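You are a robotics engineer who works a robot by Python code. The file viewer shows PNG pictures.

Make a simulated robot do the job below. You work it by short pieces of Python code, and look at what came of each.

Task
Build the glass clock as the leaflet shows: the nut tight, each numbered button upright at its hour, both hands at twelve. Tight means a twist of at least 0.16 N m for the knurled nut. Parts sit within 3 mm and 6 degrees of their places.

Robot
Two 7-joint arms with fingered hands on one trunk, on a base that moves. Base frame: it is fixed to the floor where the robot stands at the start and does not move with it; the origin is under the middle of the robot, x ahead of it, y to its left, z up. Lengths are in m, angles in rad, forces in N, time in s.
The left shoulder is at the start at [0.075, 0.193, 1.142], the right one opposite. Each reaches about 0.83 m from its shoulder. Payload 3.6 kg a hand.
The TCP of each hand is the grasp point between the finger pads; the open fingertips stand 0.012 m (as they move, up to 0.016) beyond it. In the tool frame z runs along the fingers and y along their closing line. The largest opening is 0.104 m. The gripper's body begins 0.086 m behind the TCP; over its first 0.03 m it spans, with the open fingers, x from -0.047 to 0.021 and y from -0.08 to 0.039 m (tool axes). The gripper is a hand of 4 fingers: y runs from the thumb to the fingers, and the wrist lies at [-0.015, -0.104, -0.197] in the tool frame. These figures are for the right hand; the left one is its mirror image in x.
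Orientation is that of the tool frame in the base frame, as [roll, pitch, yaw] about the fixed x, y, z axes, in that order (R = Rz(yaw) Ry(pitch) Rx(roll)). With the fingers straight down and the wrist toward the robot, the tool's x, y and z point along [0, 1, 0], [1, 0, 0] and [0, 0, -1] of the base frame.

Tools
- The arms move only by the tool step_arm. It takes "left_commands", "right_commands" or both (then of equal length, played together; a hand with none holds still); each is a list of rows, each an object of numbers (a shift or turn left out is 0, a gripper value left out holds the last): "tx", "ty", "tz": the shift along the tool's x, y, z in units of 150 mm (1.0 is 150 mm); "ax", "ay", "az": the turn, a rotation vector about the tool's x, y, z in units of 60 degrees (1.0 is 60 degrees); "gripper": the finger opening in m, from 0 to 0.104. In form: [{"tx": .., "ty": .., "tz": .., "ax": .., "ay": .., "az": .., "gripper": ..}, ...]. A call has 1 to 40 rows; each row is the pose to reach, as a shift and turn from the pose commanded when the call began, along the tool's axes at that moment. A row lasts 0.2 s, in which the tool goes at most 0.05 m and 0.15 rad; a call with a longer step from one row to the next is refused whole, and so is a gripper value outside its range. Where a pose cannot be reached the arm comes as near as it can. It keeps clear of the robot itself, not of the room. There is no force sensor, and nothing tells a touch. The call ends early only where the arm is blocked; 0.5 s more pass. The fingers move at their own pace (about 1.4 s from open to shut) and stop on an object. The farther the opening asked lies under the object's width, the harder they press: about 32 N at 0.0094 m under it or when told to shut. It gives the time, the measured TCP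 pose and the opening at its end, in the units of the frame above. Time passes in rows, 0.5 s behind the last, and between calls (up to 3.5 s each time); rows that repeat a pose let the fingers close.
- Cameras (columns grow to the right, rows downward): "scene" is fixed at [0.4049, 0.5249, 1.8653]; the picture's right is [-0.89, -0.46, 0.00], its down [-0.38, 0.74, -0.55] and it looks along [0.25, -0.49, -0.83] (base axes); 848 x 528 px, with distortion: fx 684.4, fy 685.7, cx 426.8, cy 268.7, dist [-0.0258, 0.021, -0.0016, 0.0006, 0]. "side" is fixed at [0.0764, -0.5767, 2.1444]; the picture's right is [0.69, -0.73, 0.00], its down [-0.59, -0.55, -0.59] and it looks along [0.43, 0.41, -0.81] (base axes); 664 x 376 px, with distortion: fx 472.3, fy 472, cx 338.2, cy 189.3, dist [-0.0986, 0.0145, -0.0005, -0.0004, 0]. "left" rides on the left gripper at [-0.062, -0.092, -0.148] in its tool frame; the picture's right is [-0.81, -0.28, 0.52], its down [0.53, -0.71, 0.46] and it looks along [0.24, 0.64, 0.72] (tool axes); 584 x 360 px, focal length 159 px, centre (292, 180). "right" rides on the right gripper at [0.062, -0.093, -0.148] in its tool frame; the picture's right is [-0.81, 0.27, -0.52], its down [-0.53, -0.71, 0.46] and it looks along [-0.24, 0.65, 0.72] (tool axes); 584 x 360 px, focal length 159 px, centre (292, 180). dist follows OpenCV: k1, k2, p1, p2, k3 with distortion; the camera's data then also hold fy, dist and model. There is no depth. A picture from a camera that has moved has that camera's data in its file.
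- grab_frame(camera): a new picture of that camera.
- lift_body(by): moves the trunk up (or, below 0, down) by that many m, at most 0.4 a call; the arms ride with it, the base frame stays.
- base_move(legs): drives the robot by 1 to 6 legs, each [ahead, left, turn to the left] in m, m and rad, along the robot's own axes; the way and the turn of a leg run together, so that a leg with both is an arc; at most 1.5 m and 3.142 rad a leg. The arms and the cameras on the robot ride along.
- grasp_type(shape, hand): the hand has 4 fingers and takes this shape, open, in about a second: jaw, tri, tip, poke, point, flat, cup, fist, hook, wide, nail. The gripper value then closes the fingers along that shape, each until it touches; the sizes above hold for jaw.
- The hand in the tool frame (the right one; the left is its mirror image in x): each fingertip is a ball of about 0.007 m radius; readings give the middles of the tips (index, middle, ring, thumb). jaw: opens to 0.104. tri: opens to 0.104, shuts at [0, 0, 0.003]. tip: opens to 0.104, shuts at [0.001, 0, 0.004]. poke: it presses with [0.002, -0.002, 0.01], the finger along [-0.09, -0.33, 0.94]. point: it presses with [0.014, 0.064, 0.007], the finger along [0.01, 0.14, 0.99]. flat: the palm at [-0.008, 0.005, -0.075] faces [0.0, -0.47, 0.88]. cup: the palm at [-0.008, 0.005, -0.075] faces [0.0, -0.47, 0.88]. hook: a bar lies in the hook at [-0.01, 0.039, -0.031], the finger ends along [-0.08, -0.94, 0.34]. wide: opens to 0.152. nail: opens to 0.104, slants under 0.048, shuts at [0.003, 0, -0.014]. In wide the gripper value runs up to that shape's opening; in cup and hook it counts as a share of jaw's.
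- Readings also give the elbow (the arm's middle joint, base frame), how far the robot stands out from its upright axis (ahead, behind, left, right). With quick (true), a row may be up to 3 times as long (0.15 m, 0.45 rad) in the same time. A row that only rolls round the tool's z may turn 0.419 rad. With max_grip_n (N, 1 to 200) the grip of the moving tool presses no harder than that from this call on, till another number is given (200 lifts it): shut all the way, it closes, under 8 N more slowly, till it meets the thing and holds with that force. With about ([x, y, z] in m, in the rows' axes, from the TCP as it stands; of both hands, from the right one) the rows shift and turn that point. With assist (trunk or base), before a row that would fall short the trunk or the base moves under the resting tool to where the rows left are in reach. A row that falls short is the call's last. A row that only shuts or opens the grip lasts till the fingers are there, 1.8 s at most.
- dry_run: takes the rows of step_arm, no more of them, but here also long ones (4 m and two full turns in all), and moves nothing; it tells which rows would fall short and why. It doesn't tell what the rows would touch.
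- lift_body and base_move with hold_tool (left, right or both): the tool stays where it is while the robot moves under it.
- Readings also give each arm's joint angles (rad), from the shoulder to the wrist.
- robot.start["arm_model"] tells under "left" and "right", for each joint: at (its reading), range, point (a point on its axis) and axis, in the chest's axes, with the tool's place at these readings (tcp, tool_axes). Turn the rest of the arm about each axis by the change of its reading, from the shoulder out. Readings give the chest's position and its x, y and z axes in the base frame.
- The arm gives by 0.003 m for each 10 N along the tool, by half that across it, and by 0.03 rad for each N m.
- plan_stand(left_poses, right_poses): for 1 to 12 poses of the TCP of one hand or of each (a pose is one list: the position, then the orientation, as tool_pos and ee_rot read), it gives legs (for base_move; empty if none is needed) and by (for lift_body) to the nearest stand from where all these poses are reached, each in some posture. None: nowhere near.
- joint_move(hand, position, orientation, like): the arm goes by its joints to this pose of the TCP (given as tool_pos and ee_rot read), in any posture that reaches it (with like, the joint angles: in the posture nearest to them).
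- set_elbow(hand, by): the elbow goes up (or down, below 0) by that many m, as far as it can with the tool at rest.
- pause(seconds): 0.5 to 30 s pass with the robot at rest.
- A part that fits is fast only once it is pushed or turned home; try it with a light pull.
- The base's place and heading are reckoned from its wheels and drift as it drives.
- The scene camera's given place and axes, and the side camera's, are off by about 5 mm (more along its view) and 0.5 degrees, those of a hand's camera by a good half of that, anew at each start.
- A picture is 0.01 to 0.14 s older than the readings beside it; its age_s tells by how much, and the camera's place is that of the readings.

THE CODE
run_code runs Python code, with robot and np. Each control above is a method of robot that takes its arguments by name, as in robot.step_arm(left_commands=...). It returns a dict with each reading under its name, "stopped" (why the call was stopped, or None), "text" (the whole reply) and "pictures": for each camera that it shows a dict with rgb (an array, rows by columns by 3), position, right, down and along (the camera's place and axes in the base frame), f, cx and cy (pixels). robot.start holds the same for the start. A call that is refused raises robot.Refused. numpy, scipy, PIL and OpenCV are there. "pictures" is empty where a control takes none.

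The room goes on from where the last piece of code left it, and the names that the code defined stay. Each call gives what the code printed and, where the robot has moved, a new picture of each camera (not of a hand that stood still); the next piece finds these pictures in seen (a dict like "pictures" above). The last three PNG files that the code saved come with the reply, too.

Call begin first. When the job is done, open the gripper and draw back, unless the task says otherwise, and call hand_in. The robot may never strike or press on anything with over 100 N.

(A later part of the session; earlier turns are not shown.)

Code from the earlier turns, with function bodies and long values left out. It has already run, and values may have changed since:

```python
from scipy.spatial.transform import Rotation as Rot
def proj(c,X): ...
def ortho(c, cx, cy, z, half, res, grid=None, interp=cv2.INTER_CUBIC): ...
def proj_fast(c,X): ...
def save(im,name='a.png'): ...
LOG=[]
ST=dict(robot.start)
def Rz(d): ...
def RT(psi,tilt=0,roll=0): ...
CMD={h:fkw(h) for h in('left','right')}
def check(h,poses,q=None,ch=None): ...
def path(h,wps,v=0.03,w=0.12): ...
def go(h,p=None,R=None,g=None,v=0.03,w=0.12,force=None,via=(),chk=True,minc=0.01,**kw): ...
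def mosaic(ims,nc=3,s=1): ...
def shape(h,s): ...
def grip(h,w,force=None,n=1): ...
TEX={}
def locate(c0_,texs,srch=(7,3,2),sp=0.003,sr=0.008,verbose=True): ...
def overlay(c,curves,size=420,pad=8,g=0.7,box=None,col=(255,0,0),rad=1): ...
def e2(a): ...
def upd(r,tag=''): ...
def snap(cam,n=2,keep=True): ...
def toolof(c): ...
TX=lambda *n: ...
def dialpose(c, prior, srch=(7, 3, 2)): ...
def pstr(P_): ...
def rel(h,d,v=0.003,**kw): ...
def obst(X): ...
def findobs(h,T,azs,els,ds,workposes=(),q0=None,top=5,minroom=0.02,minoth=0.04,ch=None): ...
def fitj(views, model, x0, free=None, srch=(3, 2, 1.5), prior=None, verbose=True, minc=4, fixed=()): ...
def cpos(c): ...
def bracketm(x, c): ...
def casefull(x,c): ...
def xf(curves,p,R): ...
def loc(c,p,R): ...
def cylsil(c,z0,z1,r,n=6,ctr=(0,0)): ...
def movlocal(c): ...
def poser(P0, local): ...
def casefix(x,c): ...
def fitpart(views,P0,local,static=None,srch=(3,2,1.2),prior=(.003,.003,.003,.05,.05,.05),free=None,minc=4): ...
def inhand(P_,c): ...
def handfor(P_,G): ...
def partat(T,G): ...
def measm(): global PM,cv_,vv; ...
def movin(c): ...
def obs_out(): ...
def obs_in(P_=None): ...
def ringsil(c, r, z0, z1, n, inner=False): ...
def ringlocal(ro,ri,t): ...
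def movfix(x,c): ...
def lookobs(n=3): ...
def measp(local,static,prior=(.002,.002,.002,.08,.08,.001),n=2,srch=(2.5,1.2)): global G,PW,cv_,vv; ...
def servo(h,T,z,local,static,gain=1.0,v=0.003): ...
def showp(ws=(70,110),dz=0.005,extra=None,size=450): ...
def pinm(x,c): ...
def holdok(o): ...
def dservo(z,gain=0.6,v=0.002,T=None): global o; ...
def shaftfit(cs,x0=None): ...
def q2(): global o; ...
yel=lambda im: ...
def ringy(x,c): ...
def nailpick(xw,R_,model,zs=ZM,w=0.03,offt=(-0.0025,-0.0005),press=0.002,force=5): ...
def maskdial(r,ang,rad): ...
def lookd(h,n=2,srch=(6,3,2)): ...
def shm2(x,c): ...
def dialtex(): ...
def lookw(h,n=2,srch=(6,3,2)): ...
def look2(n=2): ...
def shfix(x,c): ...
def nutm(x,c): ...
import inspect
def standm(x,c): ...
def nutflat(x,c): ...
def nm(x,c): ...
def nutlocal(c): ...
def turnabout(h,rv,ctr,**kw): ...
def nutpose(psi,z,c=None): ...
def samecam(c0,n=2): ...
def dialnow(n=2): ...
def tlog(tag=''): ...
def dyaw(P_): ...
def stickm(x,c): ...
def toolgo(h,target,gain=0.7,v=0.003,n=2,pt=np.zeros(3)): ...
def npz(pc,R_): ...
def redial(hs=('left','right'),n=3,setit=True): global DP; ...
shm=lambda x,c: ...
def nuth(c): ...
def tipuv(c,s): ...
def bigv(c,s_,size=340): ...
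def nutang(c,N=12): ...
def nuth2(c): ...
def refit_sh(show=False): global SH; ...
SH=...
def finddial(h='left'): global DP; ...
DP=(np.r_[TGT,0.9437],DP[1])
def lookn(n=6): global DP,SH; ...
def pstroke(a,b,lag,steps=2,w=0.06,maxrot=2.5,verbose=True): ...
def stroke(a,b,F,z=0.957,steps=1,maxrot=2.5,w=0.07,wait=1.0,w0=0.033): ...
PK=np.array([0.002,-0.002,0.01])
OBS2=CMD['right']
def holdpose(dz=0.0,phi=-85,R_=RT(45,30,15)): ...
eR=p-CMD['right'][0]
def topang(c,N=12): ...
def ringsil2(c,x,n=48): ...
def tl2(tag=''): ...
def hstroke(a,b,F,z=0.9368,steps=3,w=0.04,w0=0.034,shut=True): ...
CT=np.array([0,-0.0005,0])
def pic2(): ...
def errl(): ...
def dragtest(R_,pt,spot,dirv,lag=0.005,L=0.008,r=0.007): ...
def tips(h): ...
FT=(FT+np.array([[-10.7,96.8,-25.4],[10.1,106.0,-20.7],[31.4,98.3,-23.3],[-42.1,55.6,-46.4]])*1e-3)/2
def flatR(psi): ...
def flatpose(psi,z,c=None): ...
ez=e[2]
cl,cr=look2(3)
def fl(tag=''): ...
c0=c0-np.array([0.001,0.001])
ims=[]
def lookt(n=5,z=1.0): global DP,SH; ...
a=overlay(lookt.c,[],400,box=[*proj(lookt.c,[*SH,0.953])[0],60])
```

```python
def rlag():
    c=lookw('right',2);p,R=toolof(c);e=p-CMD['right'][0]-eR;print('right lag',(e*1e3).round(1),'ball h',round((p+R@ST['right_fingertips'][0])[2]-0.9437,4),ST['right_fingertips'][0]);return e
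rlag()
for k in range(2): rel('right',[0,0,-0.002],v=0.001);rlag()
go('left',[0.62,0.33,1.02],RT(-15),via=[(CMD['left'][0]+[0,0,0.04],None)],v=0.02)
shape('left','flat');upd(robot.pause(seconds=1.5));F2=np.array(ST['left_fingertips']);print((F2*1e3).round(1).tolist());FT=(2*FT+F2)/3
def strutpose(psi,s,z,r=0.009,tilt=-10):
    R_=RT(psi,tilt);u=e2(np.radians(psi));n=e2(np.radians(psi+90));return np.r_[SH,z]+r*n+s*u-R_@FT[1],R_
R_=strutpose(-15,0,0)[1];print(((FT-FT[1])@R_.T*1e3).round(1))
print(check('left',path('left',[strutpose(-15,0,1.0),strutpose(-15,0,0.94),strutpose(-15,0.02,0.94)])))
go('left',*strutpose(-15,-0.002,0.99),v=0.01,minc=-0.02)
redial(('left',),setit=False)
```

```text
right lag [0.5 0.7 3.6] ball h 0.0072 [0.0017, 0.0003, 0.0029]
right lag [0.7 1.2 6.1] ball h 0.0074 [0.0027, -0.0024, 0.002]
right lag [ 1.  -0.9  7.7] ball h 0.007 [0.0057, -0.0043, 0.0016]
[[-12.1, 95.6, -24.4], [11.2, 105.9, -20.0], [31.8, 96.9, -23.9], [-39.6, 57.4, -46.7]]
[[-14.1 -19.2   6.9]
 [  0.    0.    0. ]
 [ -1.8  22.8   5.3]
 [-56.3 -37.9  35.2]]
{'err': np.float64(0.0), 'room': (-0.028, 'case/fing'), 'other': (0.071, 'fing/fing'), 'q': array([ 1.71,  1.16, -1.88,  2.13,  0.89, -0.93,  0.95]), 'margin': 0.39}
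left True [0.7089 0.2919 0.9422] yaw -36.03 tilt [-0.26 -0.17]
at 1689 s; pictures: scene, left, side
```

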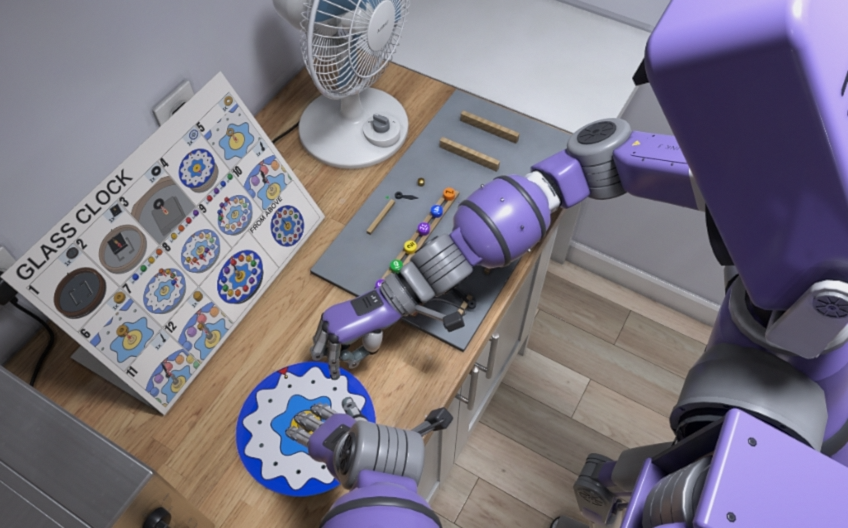

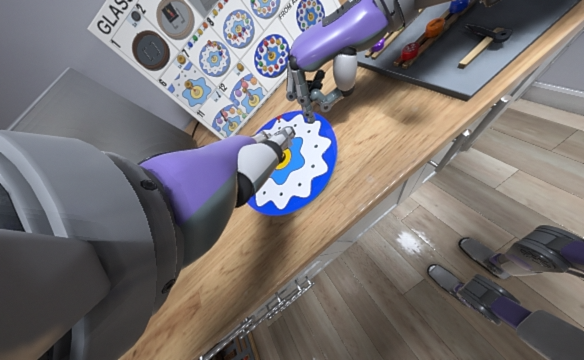

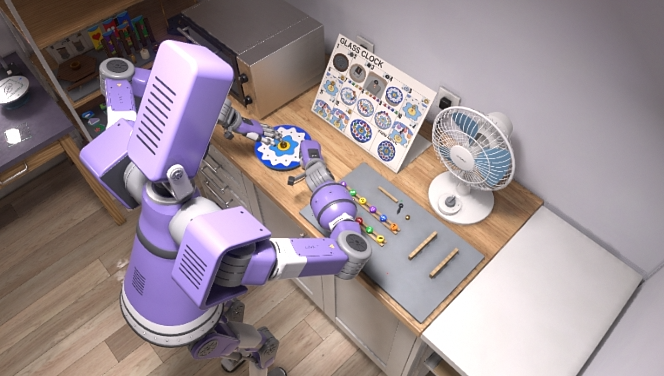

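```python
PSI=-15;U=e2(np.radians(PSI));Nn=e2(np.radians(PSI+90));MU=np.array([U,Nn,[0,0,1]])
def sl(tag=''):
    c=locate(snap('left',2),TX('leaf','counter'),srch=(8,3,2),sp=0.003,sr=0.01,verbose=False);P_=dialpose(c,DP);cd=lookw('left',2);p,R=toolof(c)
    e=MU@(p-CMD['left'][0]-sl.e0);rv=MU@(Rot.from_matrix(R@CMD['left'][1].T).as_rotvec()-sl.r0);F_=np.array(ST['left_fingertips'])
    dd=np.zeros(3) if P_ is None else np.r_[P_[0][:2]-sl.d0,0];T_=(p+F_@R.T-np.r_[SH,0.9522]-dd)@MU.T
    print(tag,'lag',(e*1e3).round(1),'rot',(rv*1e3).round(0),'mid',(T_[1]*1e3).round(1),'idx',(T_[0]*1e3).round(0),'ring z',round(T_[2,2]*1e3),'dial',None if P_ is None else ((MU@dd*1e3)[:2].round(1),round(dyaw(P_),2)));return e,T_,dd,rv
def strut_start(s0=-0.002,r=0.009):
    global EO
    p,R=toolof(lookw('left',2));EO=p+R@FT[1]-(CMD['left'][0]+CMD['left'][1]@FT[1])
    P_=strutpose(PSI,s0,0.967,r);go('left',P_[0]-EO,P_[1],v=0.004,chk=False)
    p,R=toolof(lookw('left',2));EO=p+R@FT[1]-(CMD['left'][0]+CMD['left'][1]@FT[1])
    P_=strutpose(PSI,s0,0.963,r);go('left',P_[0]-EO,P_[1],v=0.002,chk=False)
    c=locate(snap('left',3),TX('leaf','counter'),srch=(8,3,2),sp=0.003,sr=0.01,verbose=False);p,R=toolof(c);sl.e0=p-CMD['left'][0];sl.r0=Rot.from_matrix(R@CMD['left'][1].T).as_rotvec();sl.d0=dialpose(c,DP)[0][:2];sl('free')
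def smove(s,z,r=0.009): P_=strutpose(PSI,s,z,r);go('left',P_[0]-EO,P_[1],v=0.0015,chk=False)
BR=[*proj(cr,[*SH,0.958])[0],60]
strut_start();ims=[]
for s,z in((-0.002,0.957),(-0.002,0.953),(-0.002,0.949),(0.0,0.947),(0.002,0.945),(0.004,0.943),(0.006,0.941)):
    smove(s,z);e,T_,dd,rv=sl((s,z));ims.append(overlay(snap('right',2),[],340,box=BR,g=0.6))
    if T_[1,2]<0.002 or T_[1,0]>0.006 or np.linalg.norm(dd)>0.004: break
save(mosaic(ims,4))
```

```text
free lag [-0. -0. -0.] rot [ 0. -0.  0.] mid [0.7 9.7 9.9] idx [-11. -13.  16.] ring z 16 dial (array([ 0., -0.]), np.float64(-35.87))
(-0.002, 0.957) lag [ 0.3 -0.3  1.7] rot [  1. -13.   4.] mid [-1.1 10.1  7.2] idx [-10. -13.  13.] ring z 13 dial (array([0.2, 0. ]), np.float64(-35.96))
(-0.002, 0.953) lag [-0.2 -0.6  2.9] rot [  2. -20.   4.] mid [ 0.6 10.3  7.3] idx [-11. -13.  11.] ring z 11 dial (array([0.5, 0. ]), np.float64(-35.82))
(-0.002, 0.949) lag [ 0.7 -1.1  4.9] rot [  1. -34.   4.] mid [ 1.6 10.3  6.4] idx [-11. -14.  11.] ring z 10 dial (array([ 0.7, -0. ]), np.float64(-36.01))
(0.0, 0.947) lag [ 1.6 -1.1  5.2] rot [  1. -36.   3.] mid [5.7 9.8 7.2] idx [ -8. -14.   9.] ring z 8 dial (array([ 0.8, -0. ]), np.float64(-36.0))
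(0.002, 0.945) lag [ 2.6 -0.6  6.9] rot [  1. -47.   5.] mid [ 7.7 10.2  7.6] idx [ -5. -13.  10.] ring z 9 dial (array([0.3, 0.1]), np.float64(-35.87))
at 1697 s; pictures: scene, left, side, a.png
```

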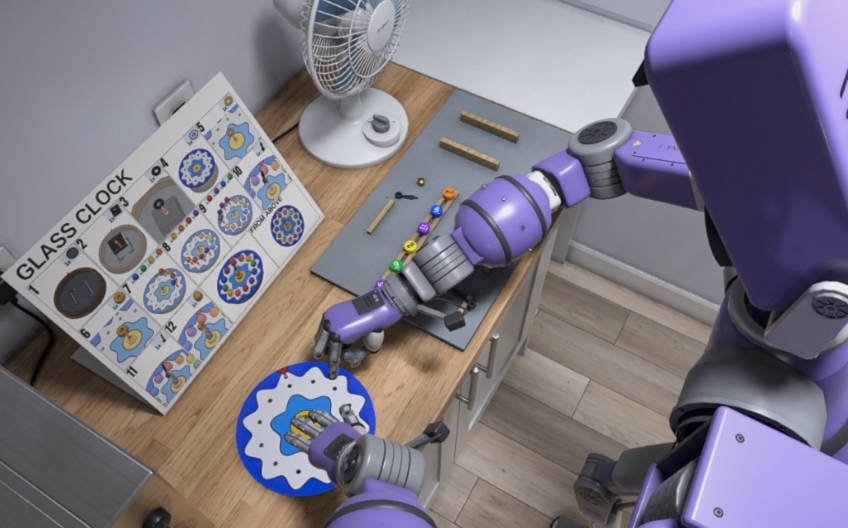

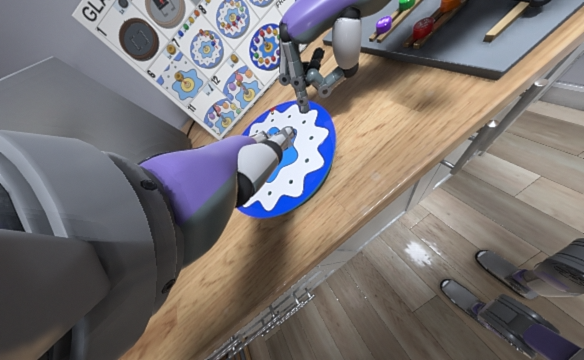

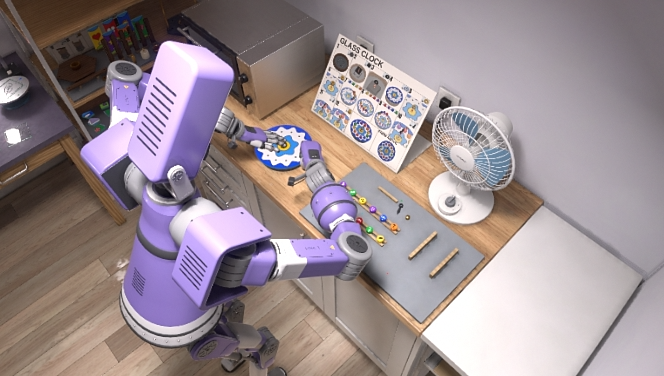

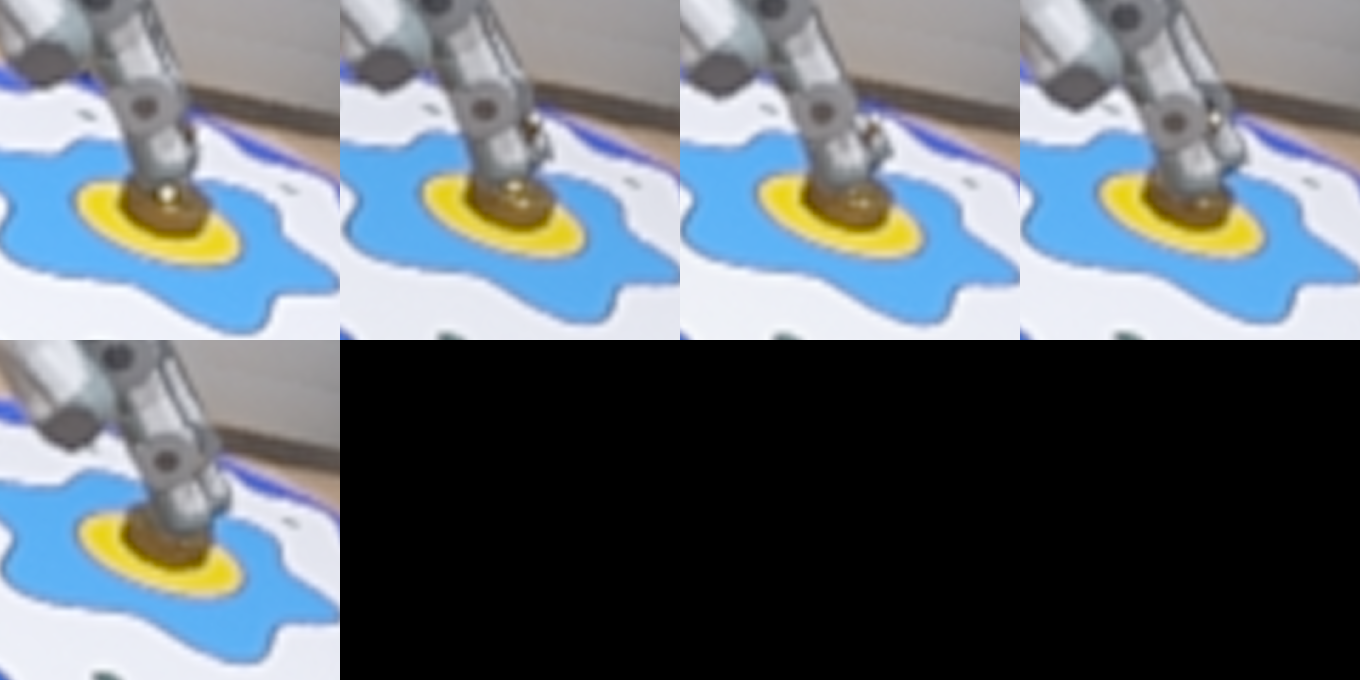

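```python
import inspect
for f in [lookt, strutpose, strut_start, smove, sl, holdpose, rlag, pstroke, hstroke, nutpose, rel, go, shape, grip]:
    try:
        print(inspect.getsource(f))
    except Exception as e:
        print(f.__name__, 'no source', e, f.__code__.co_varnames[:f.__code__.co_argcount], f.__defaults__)
rel('left',[0,0,0.025])
rel('left',[0,0,0.04])
shape('left','fist')
print(lookt())
```

```text
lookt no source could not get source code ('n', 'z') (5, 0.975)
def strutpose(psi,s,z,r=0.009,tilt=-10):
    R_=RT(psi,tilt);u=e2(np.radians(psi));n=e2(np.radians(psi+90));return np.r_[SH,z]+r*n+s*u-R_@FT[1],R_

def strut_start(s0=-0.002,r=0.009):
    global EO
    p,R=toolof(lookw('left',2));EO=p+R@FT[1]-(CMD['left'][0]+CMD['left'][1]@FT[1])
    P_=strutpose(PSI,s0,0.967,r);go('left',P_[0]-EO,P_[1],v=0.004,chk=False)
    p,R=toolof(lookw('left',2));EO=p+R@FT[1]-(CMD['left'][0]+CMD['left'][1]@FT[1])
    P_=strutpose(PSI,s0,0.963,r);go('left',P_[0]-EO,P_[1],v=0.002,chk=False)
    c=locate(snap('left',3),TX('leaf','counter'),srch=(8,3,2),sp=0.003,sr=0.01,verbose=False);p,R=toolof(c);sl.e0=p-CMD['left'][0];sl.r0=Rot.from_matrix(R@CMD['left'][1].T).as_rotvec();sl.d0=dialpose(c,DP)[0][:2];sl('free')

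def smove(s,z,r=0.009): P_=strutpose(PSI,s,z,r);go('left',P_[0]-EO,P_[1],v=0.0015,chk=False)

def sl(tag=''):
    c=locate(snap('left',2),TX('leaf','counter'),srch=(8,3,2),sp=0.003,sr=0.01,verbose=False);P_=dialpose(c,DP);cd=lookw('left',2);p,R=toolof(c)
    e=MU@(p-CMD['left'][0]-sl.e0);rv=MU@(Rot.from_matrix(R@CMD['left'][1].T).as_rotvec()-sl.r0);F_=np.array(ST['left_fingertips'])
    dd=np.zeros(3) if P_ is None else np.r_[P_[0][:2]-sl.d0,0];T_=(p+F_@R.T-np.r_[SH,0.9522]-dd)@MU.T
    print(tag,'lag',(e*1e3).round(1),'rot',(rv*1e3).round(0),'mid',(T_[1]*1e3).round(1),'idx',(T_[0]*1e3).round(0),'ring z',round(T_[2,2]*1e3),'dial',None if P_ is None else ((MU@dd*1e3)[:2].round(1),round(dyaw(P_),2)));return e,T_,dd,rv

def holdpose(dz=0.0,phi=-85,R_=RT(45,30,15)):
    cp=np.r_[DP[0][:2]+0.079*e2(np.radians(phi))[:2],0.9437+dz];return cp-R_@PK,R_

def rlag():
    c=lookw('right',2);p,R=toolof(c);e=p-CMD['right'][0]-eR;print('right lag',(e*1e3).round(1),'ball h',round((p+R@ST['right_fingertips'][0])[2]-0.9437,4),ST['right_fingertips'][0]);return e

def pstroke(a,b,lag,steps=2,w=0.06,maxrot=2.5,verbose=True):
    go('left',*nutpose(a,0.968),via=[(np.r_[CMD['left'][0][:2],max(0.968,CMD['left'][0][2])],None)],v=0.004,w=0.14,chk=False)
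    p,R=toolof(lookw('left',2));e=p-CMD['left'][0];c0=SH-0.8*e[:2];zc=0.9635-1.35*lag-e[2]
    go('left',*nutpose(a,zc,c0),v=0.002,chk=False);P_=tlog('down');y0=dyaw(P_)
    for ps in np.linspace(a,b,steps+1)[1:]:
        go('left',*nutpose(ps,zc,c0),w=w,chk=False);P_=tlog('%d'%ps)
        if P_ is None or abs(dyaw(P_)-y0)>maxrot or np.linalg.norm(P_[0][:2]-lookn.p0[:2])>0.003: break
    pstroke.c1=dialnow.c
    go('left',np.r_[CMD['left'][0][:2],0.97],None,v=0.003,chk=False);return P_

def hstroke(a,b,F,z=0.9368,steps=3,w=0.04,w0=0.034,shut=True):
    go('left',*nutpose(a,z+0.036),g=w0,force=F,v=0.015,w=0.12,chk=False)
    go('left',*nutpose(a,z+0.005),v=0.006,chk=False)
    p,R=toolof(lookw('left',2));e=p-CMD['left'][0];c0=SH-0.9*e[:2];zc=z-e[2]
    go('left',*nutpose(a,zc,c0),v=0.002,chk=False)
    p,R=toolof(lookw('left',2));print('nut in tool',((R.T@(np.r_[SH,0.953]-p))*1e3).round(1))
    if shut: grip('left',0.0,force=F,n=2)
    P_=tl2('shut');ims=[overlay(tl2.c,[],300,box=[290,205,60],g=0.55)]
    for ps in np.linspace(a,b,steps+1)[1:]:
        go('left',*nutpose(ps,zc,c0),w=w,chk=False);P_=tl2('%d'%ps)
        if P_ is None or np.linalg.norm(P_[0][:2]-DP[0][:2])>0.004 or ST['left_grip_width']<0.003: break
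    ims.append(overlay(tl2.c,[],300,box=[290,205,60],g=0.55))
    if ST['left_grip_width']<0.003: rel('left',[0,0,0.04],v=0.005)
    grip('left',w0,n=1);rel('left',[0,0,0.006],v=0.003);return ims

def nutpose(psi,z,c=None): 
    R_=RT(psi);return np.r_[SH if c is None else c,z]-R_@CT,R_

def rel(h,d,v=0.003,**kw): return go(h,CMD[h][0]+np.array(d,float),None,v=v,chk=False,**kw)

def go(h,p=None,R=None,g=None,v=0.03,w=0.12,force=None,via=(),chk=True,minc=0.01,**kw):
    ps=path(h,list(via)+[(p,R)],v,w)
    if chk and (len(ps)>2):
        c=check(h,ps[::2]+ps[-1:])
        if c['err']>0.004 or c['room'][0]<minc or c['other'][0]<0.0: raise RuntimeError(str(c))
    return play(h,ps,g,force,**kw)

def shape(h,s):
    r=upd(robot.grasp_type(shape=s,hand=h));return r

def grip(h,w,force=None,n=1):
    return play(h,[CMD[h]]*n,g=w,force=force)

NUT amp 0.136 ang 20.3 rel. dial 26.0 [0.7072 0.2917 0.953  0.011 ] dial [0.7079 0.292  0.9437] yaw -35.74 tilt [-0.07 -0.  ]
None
at 1707 s; pictures: scene, left, side
```

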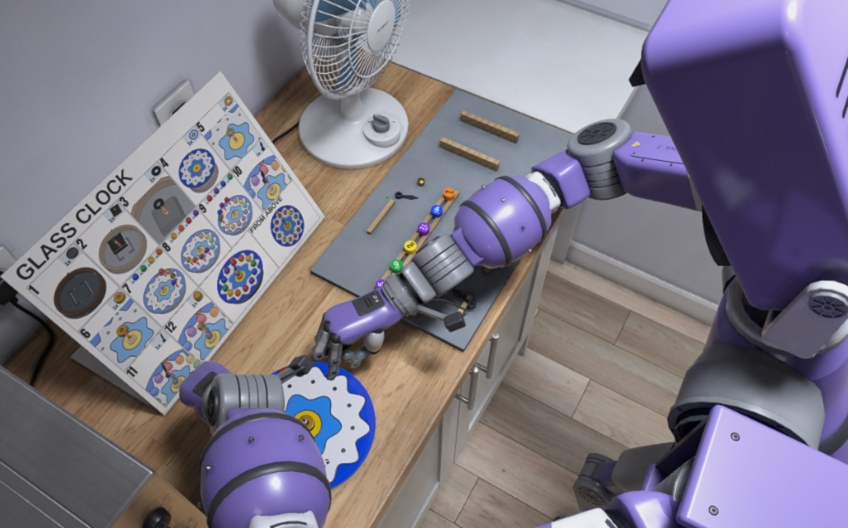

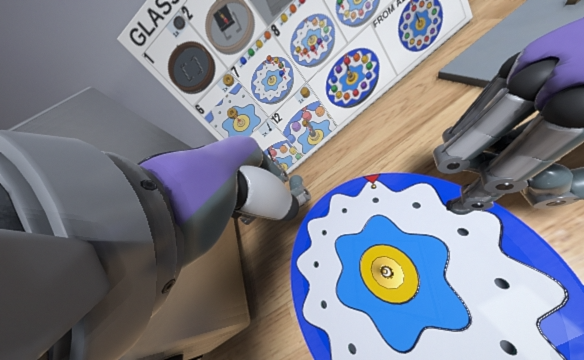

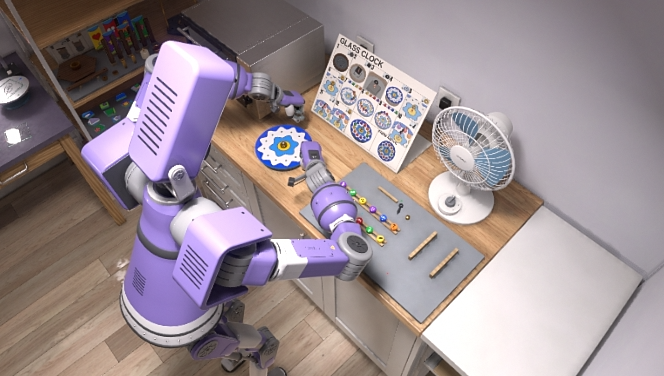

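```python
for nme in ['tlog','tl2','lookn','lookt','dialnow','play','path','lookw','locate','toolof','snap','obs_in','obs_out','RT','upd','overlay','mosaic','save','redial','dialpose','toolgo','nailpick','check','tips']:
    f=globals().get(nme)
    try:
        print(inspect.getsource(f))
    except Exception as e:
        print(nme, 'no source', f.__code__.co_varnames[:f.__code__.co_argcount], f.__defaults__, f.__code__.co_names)
print(CT,FT,PK,PSI)
c=snap('right',3)
save(overlay(c,[],700),'r.png') if False else None
```

```text
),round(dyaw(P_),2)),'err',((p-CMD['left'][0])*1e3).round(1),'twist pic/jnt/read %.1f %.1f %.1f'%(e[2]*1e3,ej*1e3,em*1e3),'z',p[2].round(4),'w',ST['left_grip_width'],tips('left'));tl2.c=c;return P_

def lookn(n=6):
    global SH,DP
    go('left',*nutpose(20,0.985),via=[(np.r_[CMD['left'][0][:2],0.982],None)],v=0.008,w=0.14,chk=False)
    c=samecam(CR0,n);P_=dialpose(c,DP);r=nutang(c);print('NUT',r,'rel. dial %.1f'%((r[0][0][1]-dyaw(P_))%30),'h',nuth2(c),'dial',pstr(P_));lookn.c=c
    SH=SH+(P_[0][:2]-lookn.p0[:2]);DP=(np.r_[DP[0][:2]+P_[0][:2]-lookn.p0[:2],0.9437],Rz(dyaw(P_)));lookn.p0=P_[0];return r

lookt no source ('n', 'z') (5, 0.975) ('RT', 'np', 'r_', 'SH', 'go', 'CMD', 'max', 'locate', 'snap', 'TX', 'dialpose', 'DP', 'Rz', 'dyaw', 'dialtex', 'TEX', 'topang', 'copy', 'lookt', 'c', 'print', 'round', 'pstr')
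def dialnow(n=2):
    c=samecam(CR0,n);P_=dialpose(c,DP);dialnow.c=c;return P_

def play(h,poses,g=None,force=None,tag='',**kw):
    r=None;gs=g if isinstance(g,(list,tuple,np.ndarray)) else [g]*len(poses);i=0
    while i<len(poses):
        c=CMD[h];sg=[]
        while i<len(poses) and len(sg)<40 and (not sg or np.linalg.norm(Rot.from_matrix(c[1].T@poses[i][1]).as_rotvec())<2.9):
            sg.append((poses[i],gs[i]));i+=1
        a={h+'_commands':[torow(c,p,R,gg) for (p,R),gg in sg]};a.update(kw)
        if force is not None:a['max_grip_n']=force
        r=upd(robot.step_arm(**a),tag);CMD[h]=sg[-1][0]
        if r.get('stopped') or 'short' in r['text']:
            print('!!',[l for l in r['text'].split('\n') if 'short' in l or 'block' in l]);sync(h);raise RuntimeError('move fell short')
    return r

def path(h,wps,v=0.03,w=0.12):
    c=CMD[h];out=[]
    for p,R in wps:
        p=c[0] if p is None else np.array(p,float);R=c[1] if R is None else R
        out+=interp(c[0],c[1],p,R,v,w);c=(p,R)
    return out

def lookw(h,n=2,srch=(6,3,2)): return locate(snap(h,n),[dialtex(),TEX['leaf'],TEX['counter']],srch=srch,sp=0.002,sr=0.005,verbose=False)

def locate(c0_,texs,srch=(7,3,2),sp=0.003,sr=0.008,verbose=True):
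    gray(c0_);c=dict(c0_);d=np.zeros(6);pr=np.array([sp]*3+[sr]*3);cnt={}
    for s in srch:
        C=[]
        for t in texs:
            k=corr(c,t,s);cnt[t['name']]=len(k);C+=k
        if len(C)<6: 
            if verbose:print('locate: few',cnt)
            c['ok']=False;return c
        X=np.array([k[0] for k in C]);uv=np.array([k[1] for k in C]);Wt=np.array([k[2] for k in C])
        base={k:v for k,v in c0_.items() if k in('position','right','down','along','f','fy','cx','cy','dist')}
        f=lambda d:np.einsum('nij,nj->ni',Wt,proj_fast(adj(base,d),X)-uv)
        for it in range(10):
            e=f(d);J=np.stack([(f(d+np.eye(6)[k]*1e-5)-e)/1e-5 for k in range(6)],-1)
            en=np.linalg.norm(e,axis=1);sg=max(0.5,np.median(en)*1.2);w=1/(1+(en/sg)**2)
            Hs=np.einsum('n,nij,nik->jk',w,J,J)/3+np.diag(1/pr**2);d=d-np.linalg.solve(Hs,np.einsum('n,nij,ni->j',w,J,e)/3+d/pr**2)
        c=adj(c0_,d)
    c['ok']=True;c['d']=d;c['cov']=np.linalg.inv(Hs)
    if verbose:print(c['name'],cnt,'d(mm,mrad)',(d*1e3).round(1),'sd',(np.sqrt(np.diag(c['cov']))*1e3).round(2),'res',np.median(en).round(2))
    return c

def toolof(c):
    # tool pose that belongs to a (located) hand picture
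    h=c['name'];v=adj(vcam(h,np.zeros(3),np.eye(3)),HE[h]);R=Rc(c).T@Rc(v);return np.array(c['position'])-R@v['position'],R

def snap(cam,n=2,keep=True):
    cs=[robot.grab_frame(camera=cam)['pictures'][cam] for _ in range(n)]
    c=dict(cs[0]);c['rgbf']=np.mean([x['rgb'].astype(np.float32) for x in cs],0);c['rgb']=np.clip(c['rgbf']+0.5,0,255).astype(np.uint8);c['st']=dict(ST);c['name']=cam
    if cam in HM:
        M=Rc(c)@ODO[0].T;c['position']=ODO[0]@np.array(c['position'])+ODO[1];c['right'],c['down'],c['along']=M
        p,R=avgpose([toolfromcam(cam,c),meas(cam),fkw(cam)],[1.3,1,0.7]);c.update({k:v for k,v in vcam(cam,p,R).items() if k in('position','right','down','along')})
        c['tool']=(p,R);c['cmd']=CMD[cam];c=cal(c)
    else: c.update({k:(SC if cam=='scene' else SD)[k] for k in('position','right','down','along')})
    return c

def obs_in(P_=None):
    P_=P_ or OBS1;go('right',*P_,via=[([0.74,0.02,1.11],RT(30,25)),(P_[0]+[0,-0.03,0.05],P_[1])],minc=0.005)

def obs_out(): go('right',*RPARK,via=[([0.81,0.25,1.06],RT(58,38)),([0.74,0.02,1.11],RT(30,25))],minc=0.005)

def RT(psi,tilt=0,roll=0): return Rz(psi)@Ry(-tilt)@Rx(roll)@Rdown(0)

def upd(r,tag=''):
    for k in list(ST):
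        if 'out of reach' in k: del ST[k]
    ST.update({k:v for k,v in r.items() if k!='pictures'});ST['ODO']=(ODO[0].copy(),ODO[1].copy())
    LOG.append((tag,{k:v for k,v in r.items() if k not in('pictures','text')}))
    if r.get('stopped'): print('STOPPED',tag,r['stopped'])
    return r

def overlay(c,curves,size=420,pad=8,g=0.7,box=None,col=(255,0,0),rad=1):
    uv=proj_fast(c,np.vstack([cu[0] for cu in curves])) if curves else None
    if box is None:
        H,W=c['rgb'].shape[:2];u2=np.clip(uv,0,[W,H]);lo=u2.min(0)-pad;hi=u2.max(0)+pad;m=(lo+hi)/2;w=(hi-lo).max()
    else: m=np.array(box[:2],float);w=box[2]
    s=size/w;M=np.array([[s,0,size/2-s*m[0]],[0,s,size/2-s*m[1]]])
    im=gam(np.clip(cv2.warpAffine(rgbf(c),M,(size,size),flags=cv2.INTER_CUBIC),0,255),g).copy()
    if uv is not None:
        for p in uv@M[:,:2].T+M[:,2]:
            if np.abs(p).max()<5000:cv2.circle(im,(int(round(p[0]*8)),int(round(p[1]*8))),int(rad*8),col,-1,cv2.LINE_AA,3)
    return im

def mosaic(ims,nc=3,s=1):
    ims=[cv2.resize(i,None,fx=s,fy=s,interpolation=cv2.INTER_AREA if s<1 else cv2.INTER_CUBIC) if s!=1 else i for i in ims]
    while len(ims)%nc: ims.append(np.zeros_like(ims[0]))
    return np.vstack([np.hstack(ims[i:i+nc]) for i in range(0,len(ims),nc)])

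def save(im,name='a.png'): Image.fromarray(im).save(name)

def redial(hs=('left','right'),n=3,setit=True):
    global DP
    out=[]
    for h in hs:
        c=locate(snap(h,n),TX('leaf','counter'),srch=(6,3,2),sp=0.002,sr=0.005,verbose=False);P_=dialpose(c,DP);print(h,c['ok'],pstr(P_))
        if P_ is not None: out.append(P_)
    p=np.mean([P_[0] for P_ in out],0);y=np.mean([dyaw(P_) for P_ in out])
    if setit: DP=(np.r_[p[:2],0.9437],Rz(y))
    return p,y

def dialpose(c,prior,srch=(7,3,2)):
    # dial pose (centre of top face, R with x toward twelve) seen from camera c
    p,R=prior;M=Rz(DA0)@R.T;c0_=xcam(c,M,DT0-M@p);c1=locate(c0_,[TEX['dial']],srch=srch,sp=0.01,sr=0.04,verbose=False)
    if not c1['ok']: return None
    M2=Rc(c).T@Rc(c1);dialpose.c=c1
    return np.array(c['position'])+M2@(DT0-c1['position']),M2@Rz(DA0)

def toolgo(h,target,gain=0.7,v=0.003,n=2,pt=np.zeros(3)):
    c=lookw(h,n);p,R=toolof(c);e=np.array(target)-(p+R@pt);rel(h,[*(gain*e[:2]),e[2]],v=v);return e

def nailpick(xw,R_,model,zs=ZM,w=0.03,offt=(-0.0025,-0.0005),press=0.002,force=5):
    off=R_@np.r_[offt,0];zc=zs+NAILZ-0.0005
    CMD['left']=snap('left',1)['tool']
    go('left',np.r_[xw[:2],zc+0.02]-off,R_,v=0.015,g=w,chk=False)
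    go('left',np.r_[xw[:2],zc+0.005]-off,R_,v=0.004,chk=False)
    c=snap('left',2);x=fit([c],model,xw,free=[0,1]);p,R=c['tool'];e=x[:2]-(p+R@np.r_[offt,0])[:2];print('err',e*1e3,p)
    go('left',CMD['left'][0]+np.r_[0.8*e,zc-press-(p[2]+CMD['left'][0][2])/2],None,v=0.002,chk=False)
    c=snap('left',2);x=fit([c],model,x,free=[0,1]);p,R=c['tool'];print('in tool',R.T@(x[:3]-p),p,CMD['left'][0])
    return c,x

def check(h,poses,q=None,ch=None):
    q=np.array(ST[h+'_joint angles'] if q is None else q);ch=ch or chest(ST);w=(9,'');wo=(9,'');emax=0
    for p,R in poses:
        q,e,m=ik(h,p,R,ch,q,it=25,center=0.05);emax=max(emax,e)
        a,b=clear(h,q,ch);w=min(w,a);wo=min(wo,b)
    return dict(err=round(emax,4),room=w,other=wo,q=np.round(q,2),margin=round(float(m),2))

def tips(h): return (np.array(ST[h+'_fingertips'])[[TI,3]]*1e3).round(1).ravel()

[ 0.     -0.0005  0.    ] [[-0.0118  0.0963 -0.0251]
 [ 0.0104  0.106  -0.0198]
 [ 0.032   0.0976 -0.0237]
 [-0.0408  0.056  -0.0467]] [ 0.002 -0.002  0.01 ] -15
at 1707 s; pictures: none, as the robot has not moved
```

```python
rel('right',[0,0,0.012],v=0.002)
rel('right',[0,0,0.04],v=0.01)
shape('right','fist')
print(CMD['right'][0],CMD['left'][0],OBS2[0])
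print(redial(('left',),setit=False))
ps=path('right',[([0.79,0.22,1.05],RT(55,36)),(OBS2[0]+[0,-0.02,0.04],OBS2[1]),OBS2],0.02,0.12)
print(check('right',ps))
for l in LOG[-60:]:
    if 'left_fingertips' in l[1]: pass
print(ST.keys())
```

```text
[0.7159 0.2087 0.9939] [0.8002 0.3312 0.975 ] [0.8485 0.2644 1.0032]
left True [0.7081 0.2919 0.9438] yaw -35.71 tilt [ 0.26 -0.68]
(array([0.7081, 0.2919, 0.9438]), np.float64(-35.714112599571))
{'err': np.float64(0.0), 'room': (0.053, 'case/fing'), 'other': (0.027, 'fing/fing'), 'q': array([ 1.65,  0.05, -2.  ,  0.84, -2.28, -0.33, -2.36]), 'margin': 0.45}
dict_keys(['stopped', 'text', 't', 'left_tool_pos', 'left_ee_rot', 'left_grip_width', 'left_shape', 'left_fingertips', 'left_joint angles', 'left_elbow', 'right_tool_pos', 'right_ee_rot', 'right_grip_width', 'right_shape', 'right_fingertips', 'right_joint angles', 'right_elbow', 'trunk travel left (down, up)', 'robot x, y, heading', 'stands out', 'chest position', 'chest axes', 'pictures', 'arm_model', "right joints allow a turn about the tool's z of", "left joints allow a turn about the tool's z of", 'ODO'])
at 1711 s; pictures: scene, right, side
```

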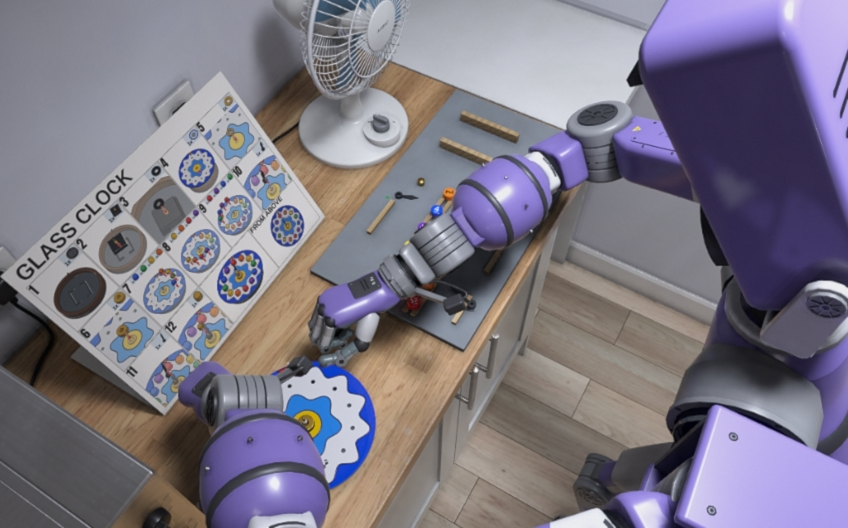

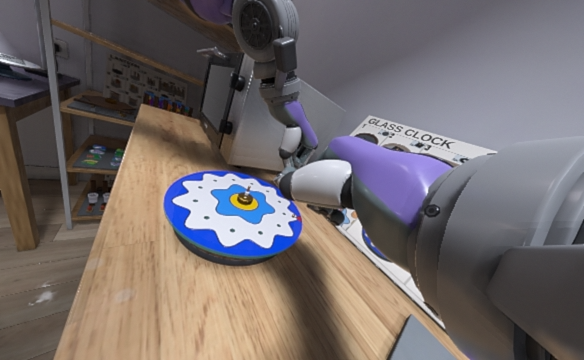

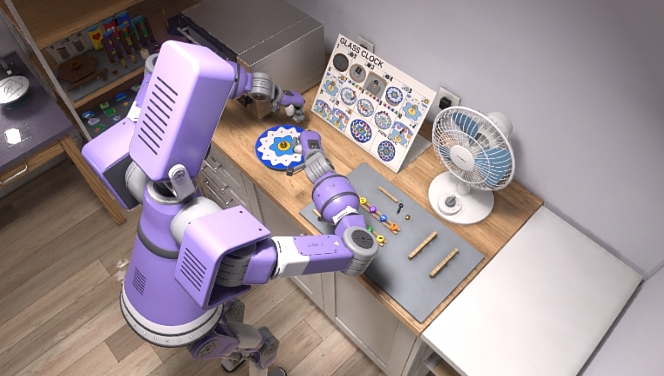

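```python
go('left',np.r_[SH+[0.03,0.015],1.02],RT(10),via=[(CMD['left'][0]+[0,0,0.045],None)],v=0.02)
shape('left','tri')
go('left',np.r_[SH,1.0],RT(20),v=0.015,g=0.02,force=200)
go('right',*OBS2,via=[([0.79,0.22,1.05],RT(55,36)),(OBS2[0]+[0,-0.02,0.04],OBS2[1])],v=0.02,minc=0.005)
def circum(F):
    a,b,c=F[:,:2];A=2*np.array([b-a,c-a]);m=np.linalg.solve(A,[b@b-a@a,c@c-a@a]);return m,np.linalg.norm(a-m)
for w in [0.018,0.014,0.010,0.006]:
    grip('left',w,n=2);F_=np.array(ST['left_fingertips']);print(w,ST['left_grip_width'],(F_*1e3).round(1).tolist(),circum(F_[[0,1,3]]*1e3))
c=lookw('right',4)
save(overlay(c,[],800,box=[*proj_fast(c,np.r_[SH,0.975][None])[0],110],g=0.6))
```

```text
0.018 0.0186 [[-8.2, 16.0, 2.9], [8.9, 17.3, 2.7], [24.7, -7.6, -55.7], [0.2, -17.4, 2.8]] (array([1.5626, 0.699 ]), np.float64(18.15021339656739))
0.014 0.0119 [[-8.5, 13.8, 4.2], [9.4, 13.4, 3.9], [25.3, -6.5, -55.7], [-0.3, -14.1, 3.0]] (array([0.1728, 1.194 ]), np.float64(15.301273754631547))
0.01 0.0093 [[-8.2, 12.4, 4.0], [8.9, 12.5, 3.9], [25.3, -6.5, -55.7], [-0.1, -13.0, 3.5]] (array([0.416 , 1.1561]), np.float64(14.165504189513264))
0.006 0.0052 [[-7.4, 9.1, 4.6], [8.7, 9.1, 4.2], [25.3, -6.5, -55.7], [-0.9, -9.0, 2.2]] (array([0.65  , 1.7738]), np.float64(10.884683636709399))
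at 1723 s; pictures: scene, right, left, side, a.png
```

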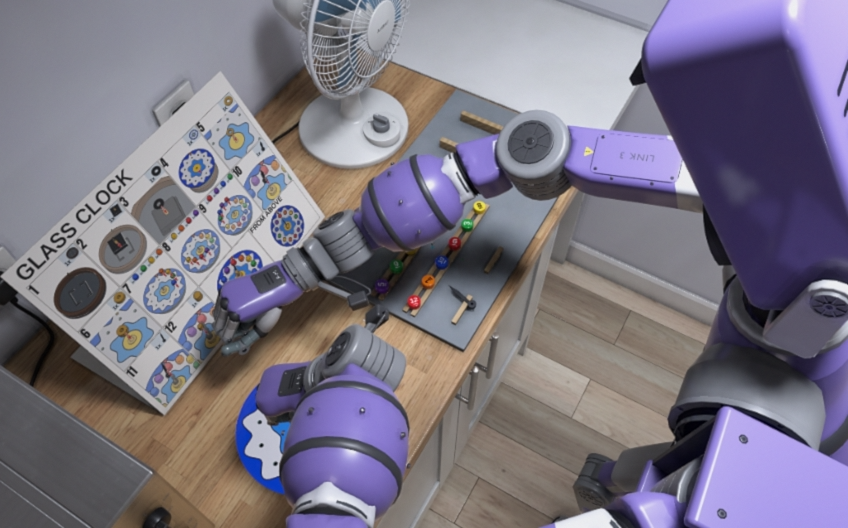

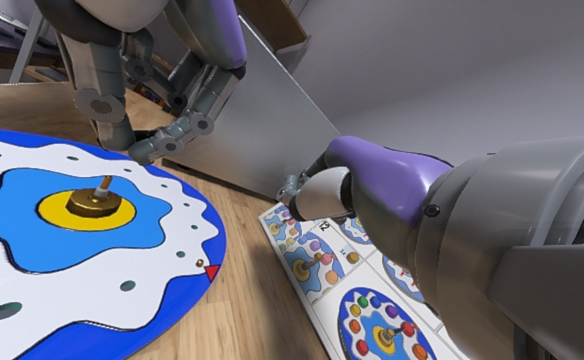

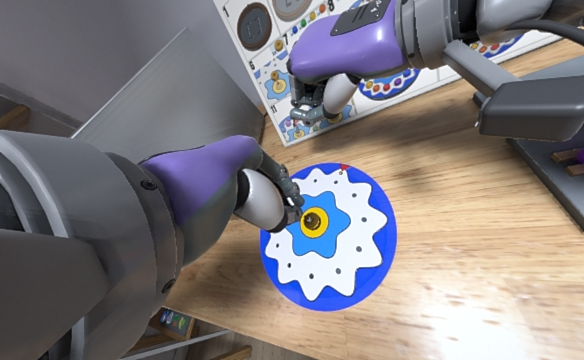

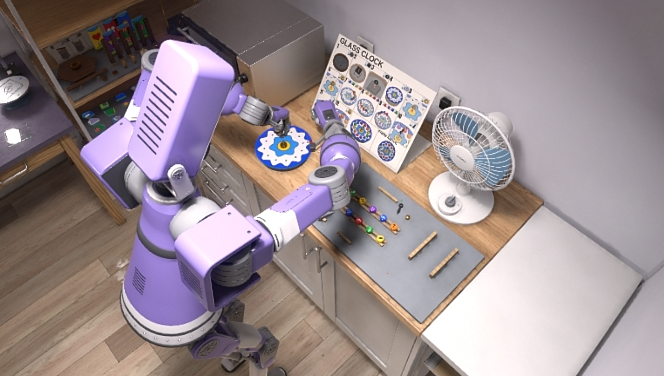

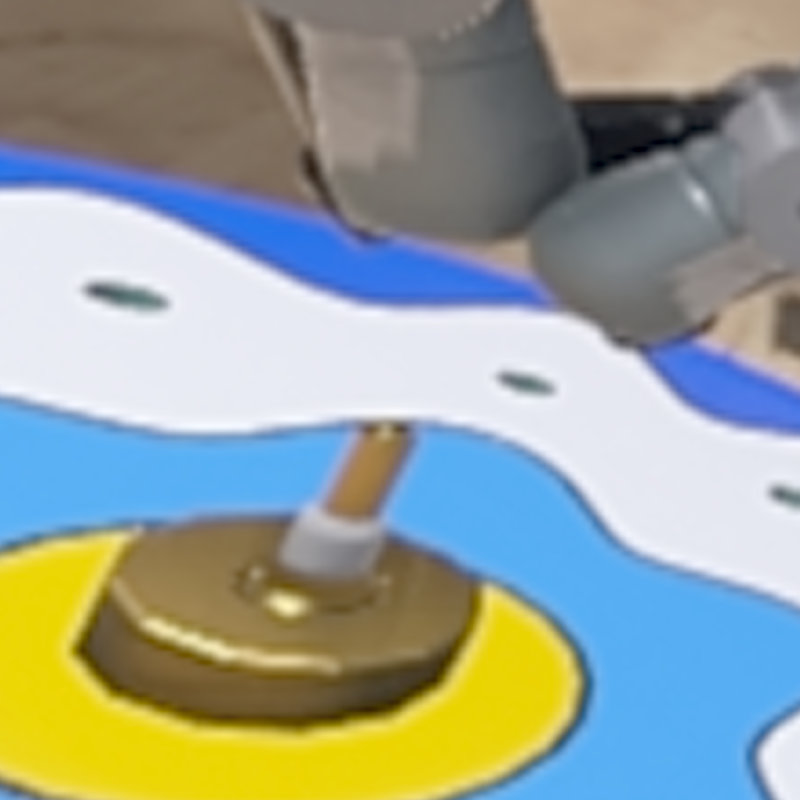

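```python
CR0=locate(snap('right',6),TX('leaf','counter'),srch=(6,3,2),sp=0.002,sr=0.005,verbose=True)
P0r=dialpose(CR0,DP);print('dial right',pstr(P0r))
CT=np.array([0.0005,0.0012,0])
def avtips(h='left'):
    return np.array(ST[h+'_fingertips'])
def pl(tag='',img=False):
    c=locate(snap('left',2),TX('leaf','counter'),srch=(8,3,2),sp=0.003,sr=0.01,verbose=False);p,R=toolof(c)
    P_=dialnow(2);dd=np.zeros(2) if P_ is None else P_[0][:2]-P0r[0][:2]
    e=p-CMD['left'][0]-pl.e0;rv=Rot.from_matrix(R@CMD['left'][1].T).as_rotvec()-pl.r0
    F_=avtips()[[0,1,3]];T_=p+F_@R.T-np.r_[SH+dd,0.9525]
    print(tag,'lag',(e*1e3).round(1),'rot',(rv*1e3).round(0),'r',(np.hypot(*T_[:,:2].T)*1e3).round(1),'h',(T_[:,2]*1e3).round(1),'tips',(F_*1e3).round(1).tolist(),'dial',(dd*1e3).round(1),None if P_ is None else round(dyaw(P_)-dyaw(P0r),2))
    pl.e=e;pl.rv=rv;pl.p=(p,R);pl.T=T_;pl.dd=dd
    if img: return overlay(dialnow.c,[],400,box=[*proj_fast(CR0,np.r_[SH,0.955][None])[0],100],g=0.6)
pl.e0=np.zeros(3);pl.r0=np.zeros(3)
print(nutang(samecam(CR0,6)))
go('left',*nutpose(25,0.980),v=0.006,chk=False)
pl('free');EO=pl.e.copy()
go('left',*nutpose(25,0.968,SH-EO[:2]),v=0.003,chk=False)
pl('free');EO=pl.e.copy();pl.e0=pl.e.copy();pl.r0=pl.rv.copy()
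ims=[pl('free',True)]
save(mosaic(ims,1))
```

```text
right {'leaf': 78, 'counter': 39} d(mm,mrad) [-0.2  0.5 -2.4  0.9 -0.9 -2.2] sd [0.84 0.63 0.44 2.91 2.89 2.78] res 0.57
dial right [0.7084 0.2923 0.9427] yaw -35.59 tilt [-0.09 -0.27]
([(0.147, 20.4)], array([0.7076, 0.2912, 0.953 ]))
free lag [-1.4 -1.5  1. ] rot [-2.  0. -6.] r [12.5 10.  14.1] h [25.  24.3 25.8] tips [[-8.5, 10.6, 3.5], [9.1, 9.7, 4.1], [-0.1, -10.8, 2.7]] dial [0.  0.3] 0.08
free lag [-1.2 -1.2  1.3] rot [-2. -1. -3.] r [13.1 12.  12. ] h [13.3 12.7 14.1] tips [[-8.5, 10.6, 3.5], [9.1, 9.7, 4.1], [-0.1, -10.8, 2.7]] dial [0.1 0.3] 0.07
free lag [ 0.  0. -0.] rot [-0. -0. -0.] r [13.1 12.  12. ] h [13.3 12.7 14.1] tips [[-8.5, 10.6, 3.5], [9.1, 9.7, 4.1], [-0.1, -10.8, 2.7]] dial [0.1 0.3] 0.06
at 1725 s; pictures: scene, left, side, a.png
```

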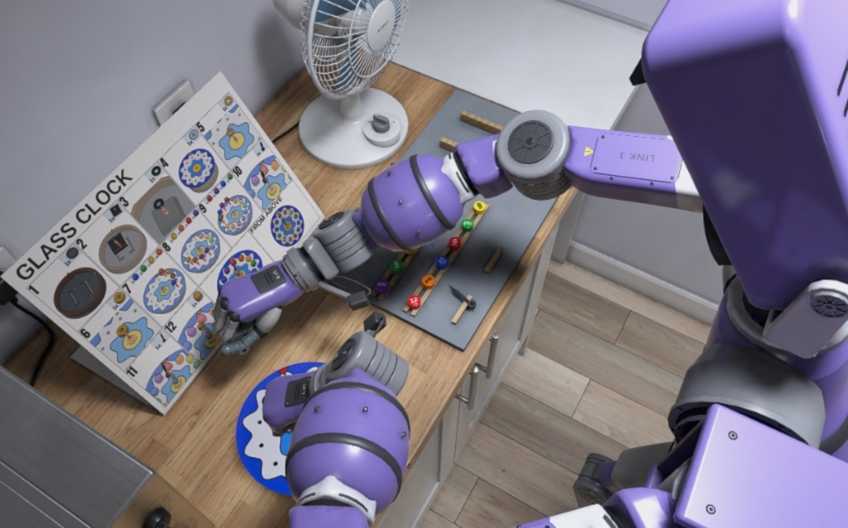

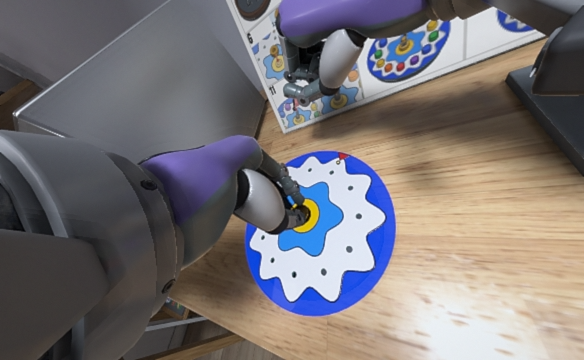

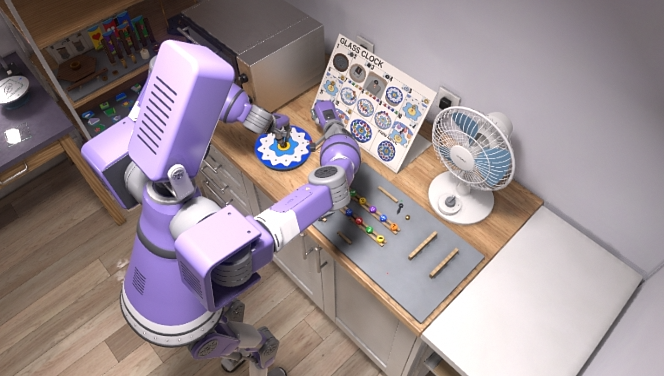

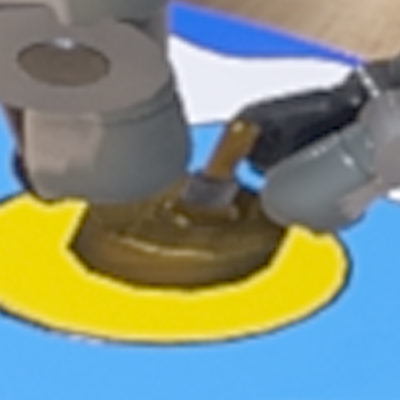

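```python
C0=SH-EO[:2];ims=[]
for z in [0.962,0.960,0.958,0.956,0.954,0.952]:
    go('left',*nutpose(25,z,C0),v=0.002,chk=False);ims.append(pl('z%.3f'%z,True))
    if pl.e[2]>0.008: break
save(mosaic(ims,3))
```

```text
z0.962 lag [-0.4 -0.1  1.2] rot [ 1. -1.  0.] r [12.7 10.5 12.8] h [8.6 8.2 9.3] tips [[-8.5, 10.6, 3.5], [8.8, 8.9, 3.8], [-0.1, -10.8, 2.7]] dial [0.2 0.5] 0.05
z0.960 lag [-0.  -0.   2.9] rot [ 2. -3.  1.] r [12.9 10.4 12.8] h [8.3 7.9 9. ] tips [[-8.5, 10.6, 3.5], [8.8, 8.9, 3.8], [-0.1, -10.8, 2.7]] dial [0.4 0.9] -0.08
z0.958 lag [0.8 0.1 4.3] rot [ 5. -7.  1.] r [13.2 10.8 13.2] h [7.7 7.8 7.3] tips [[-8.5, 10.6, 3.5], [9.3, 7.8, 3.4], [0.2, -12.0, 3.7]] dial [0.7 0.4] 0.02
z0.956 lag [0.8 0.3 6. ] rot [ 7. -9.  3.] r [12.8 11.2 11.8] h [7.4 7.5 7.7] tips [[-8.5, 10.6, 3.5], [9.3, 7.8, 3.4], [0.4, -10.5, 3.0]] dial [1. 0.] -0.06
z0.954 lag [ 0.9 -0.8  7.2] rot [ 5. -8.  1.] r [12.6 10.  11.4] h [7.2 8.1 8.1] tips [[-9.3, 8.2, 2.9], [9.7, 7.5, 1.9], [0.8, -9.6, 1.8]] dial [1.1 0.4] 0.03
z0.952 lag [ 1.2 -1.   9.3] rot [ 4. -9.  1.] r [12.3  9.7 11.7] h [7.6 8.3 8.2] tips [[-8.7, 8.6, 2.6], [9.7, 7.5, 1.9], [0.8, -9.6, 1.8]] dial [1.5 0.5] -0.01
at 1730 s; pictures: scene, left, side, a.png
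```

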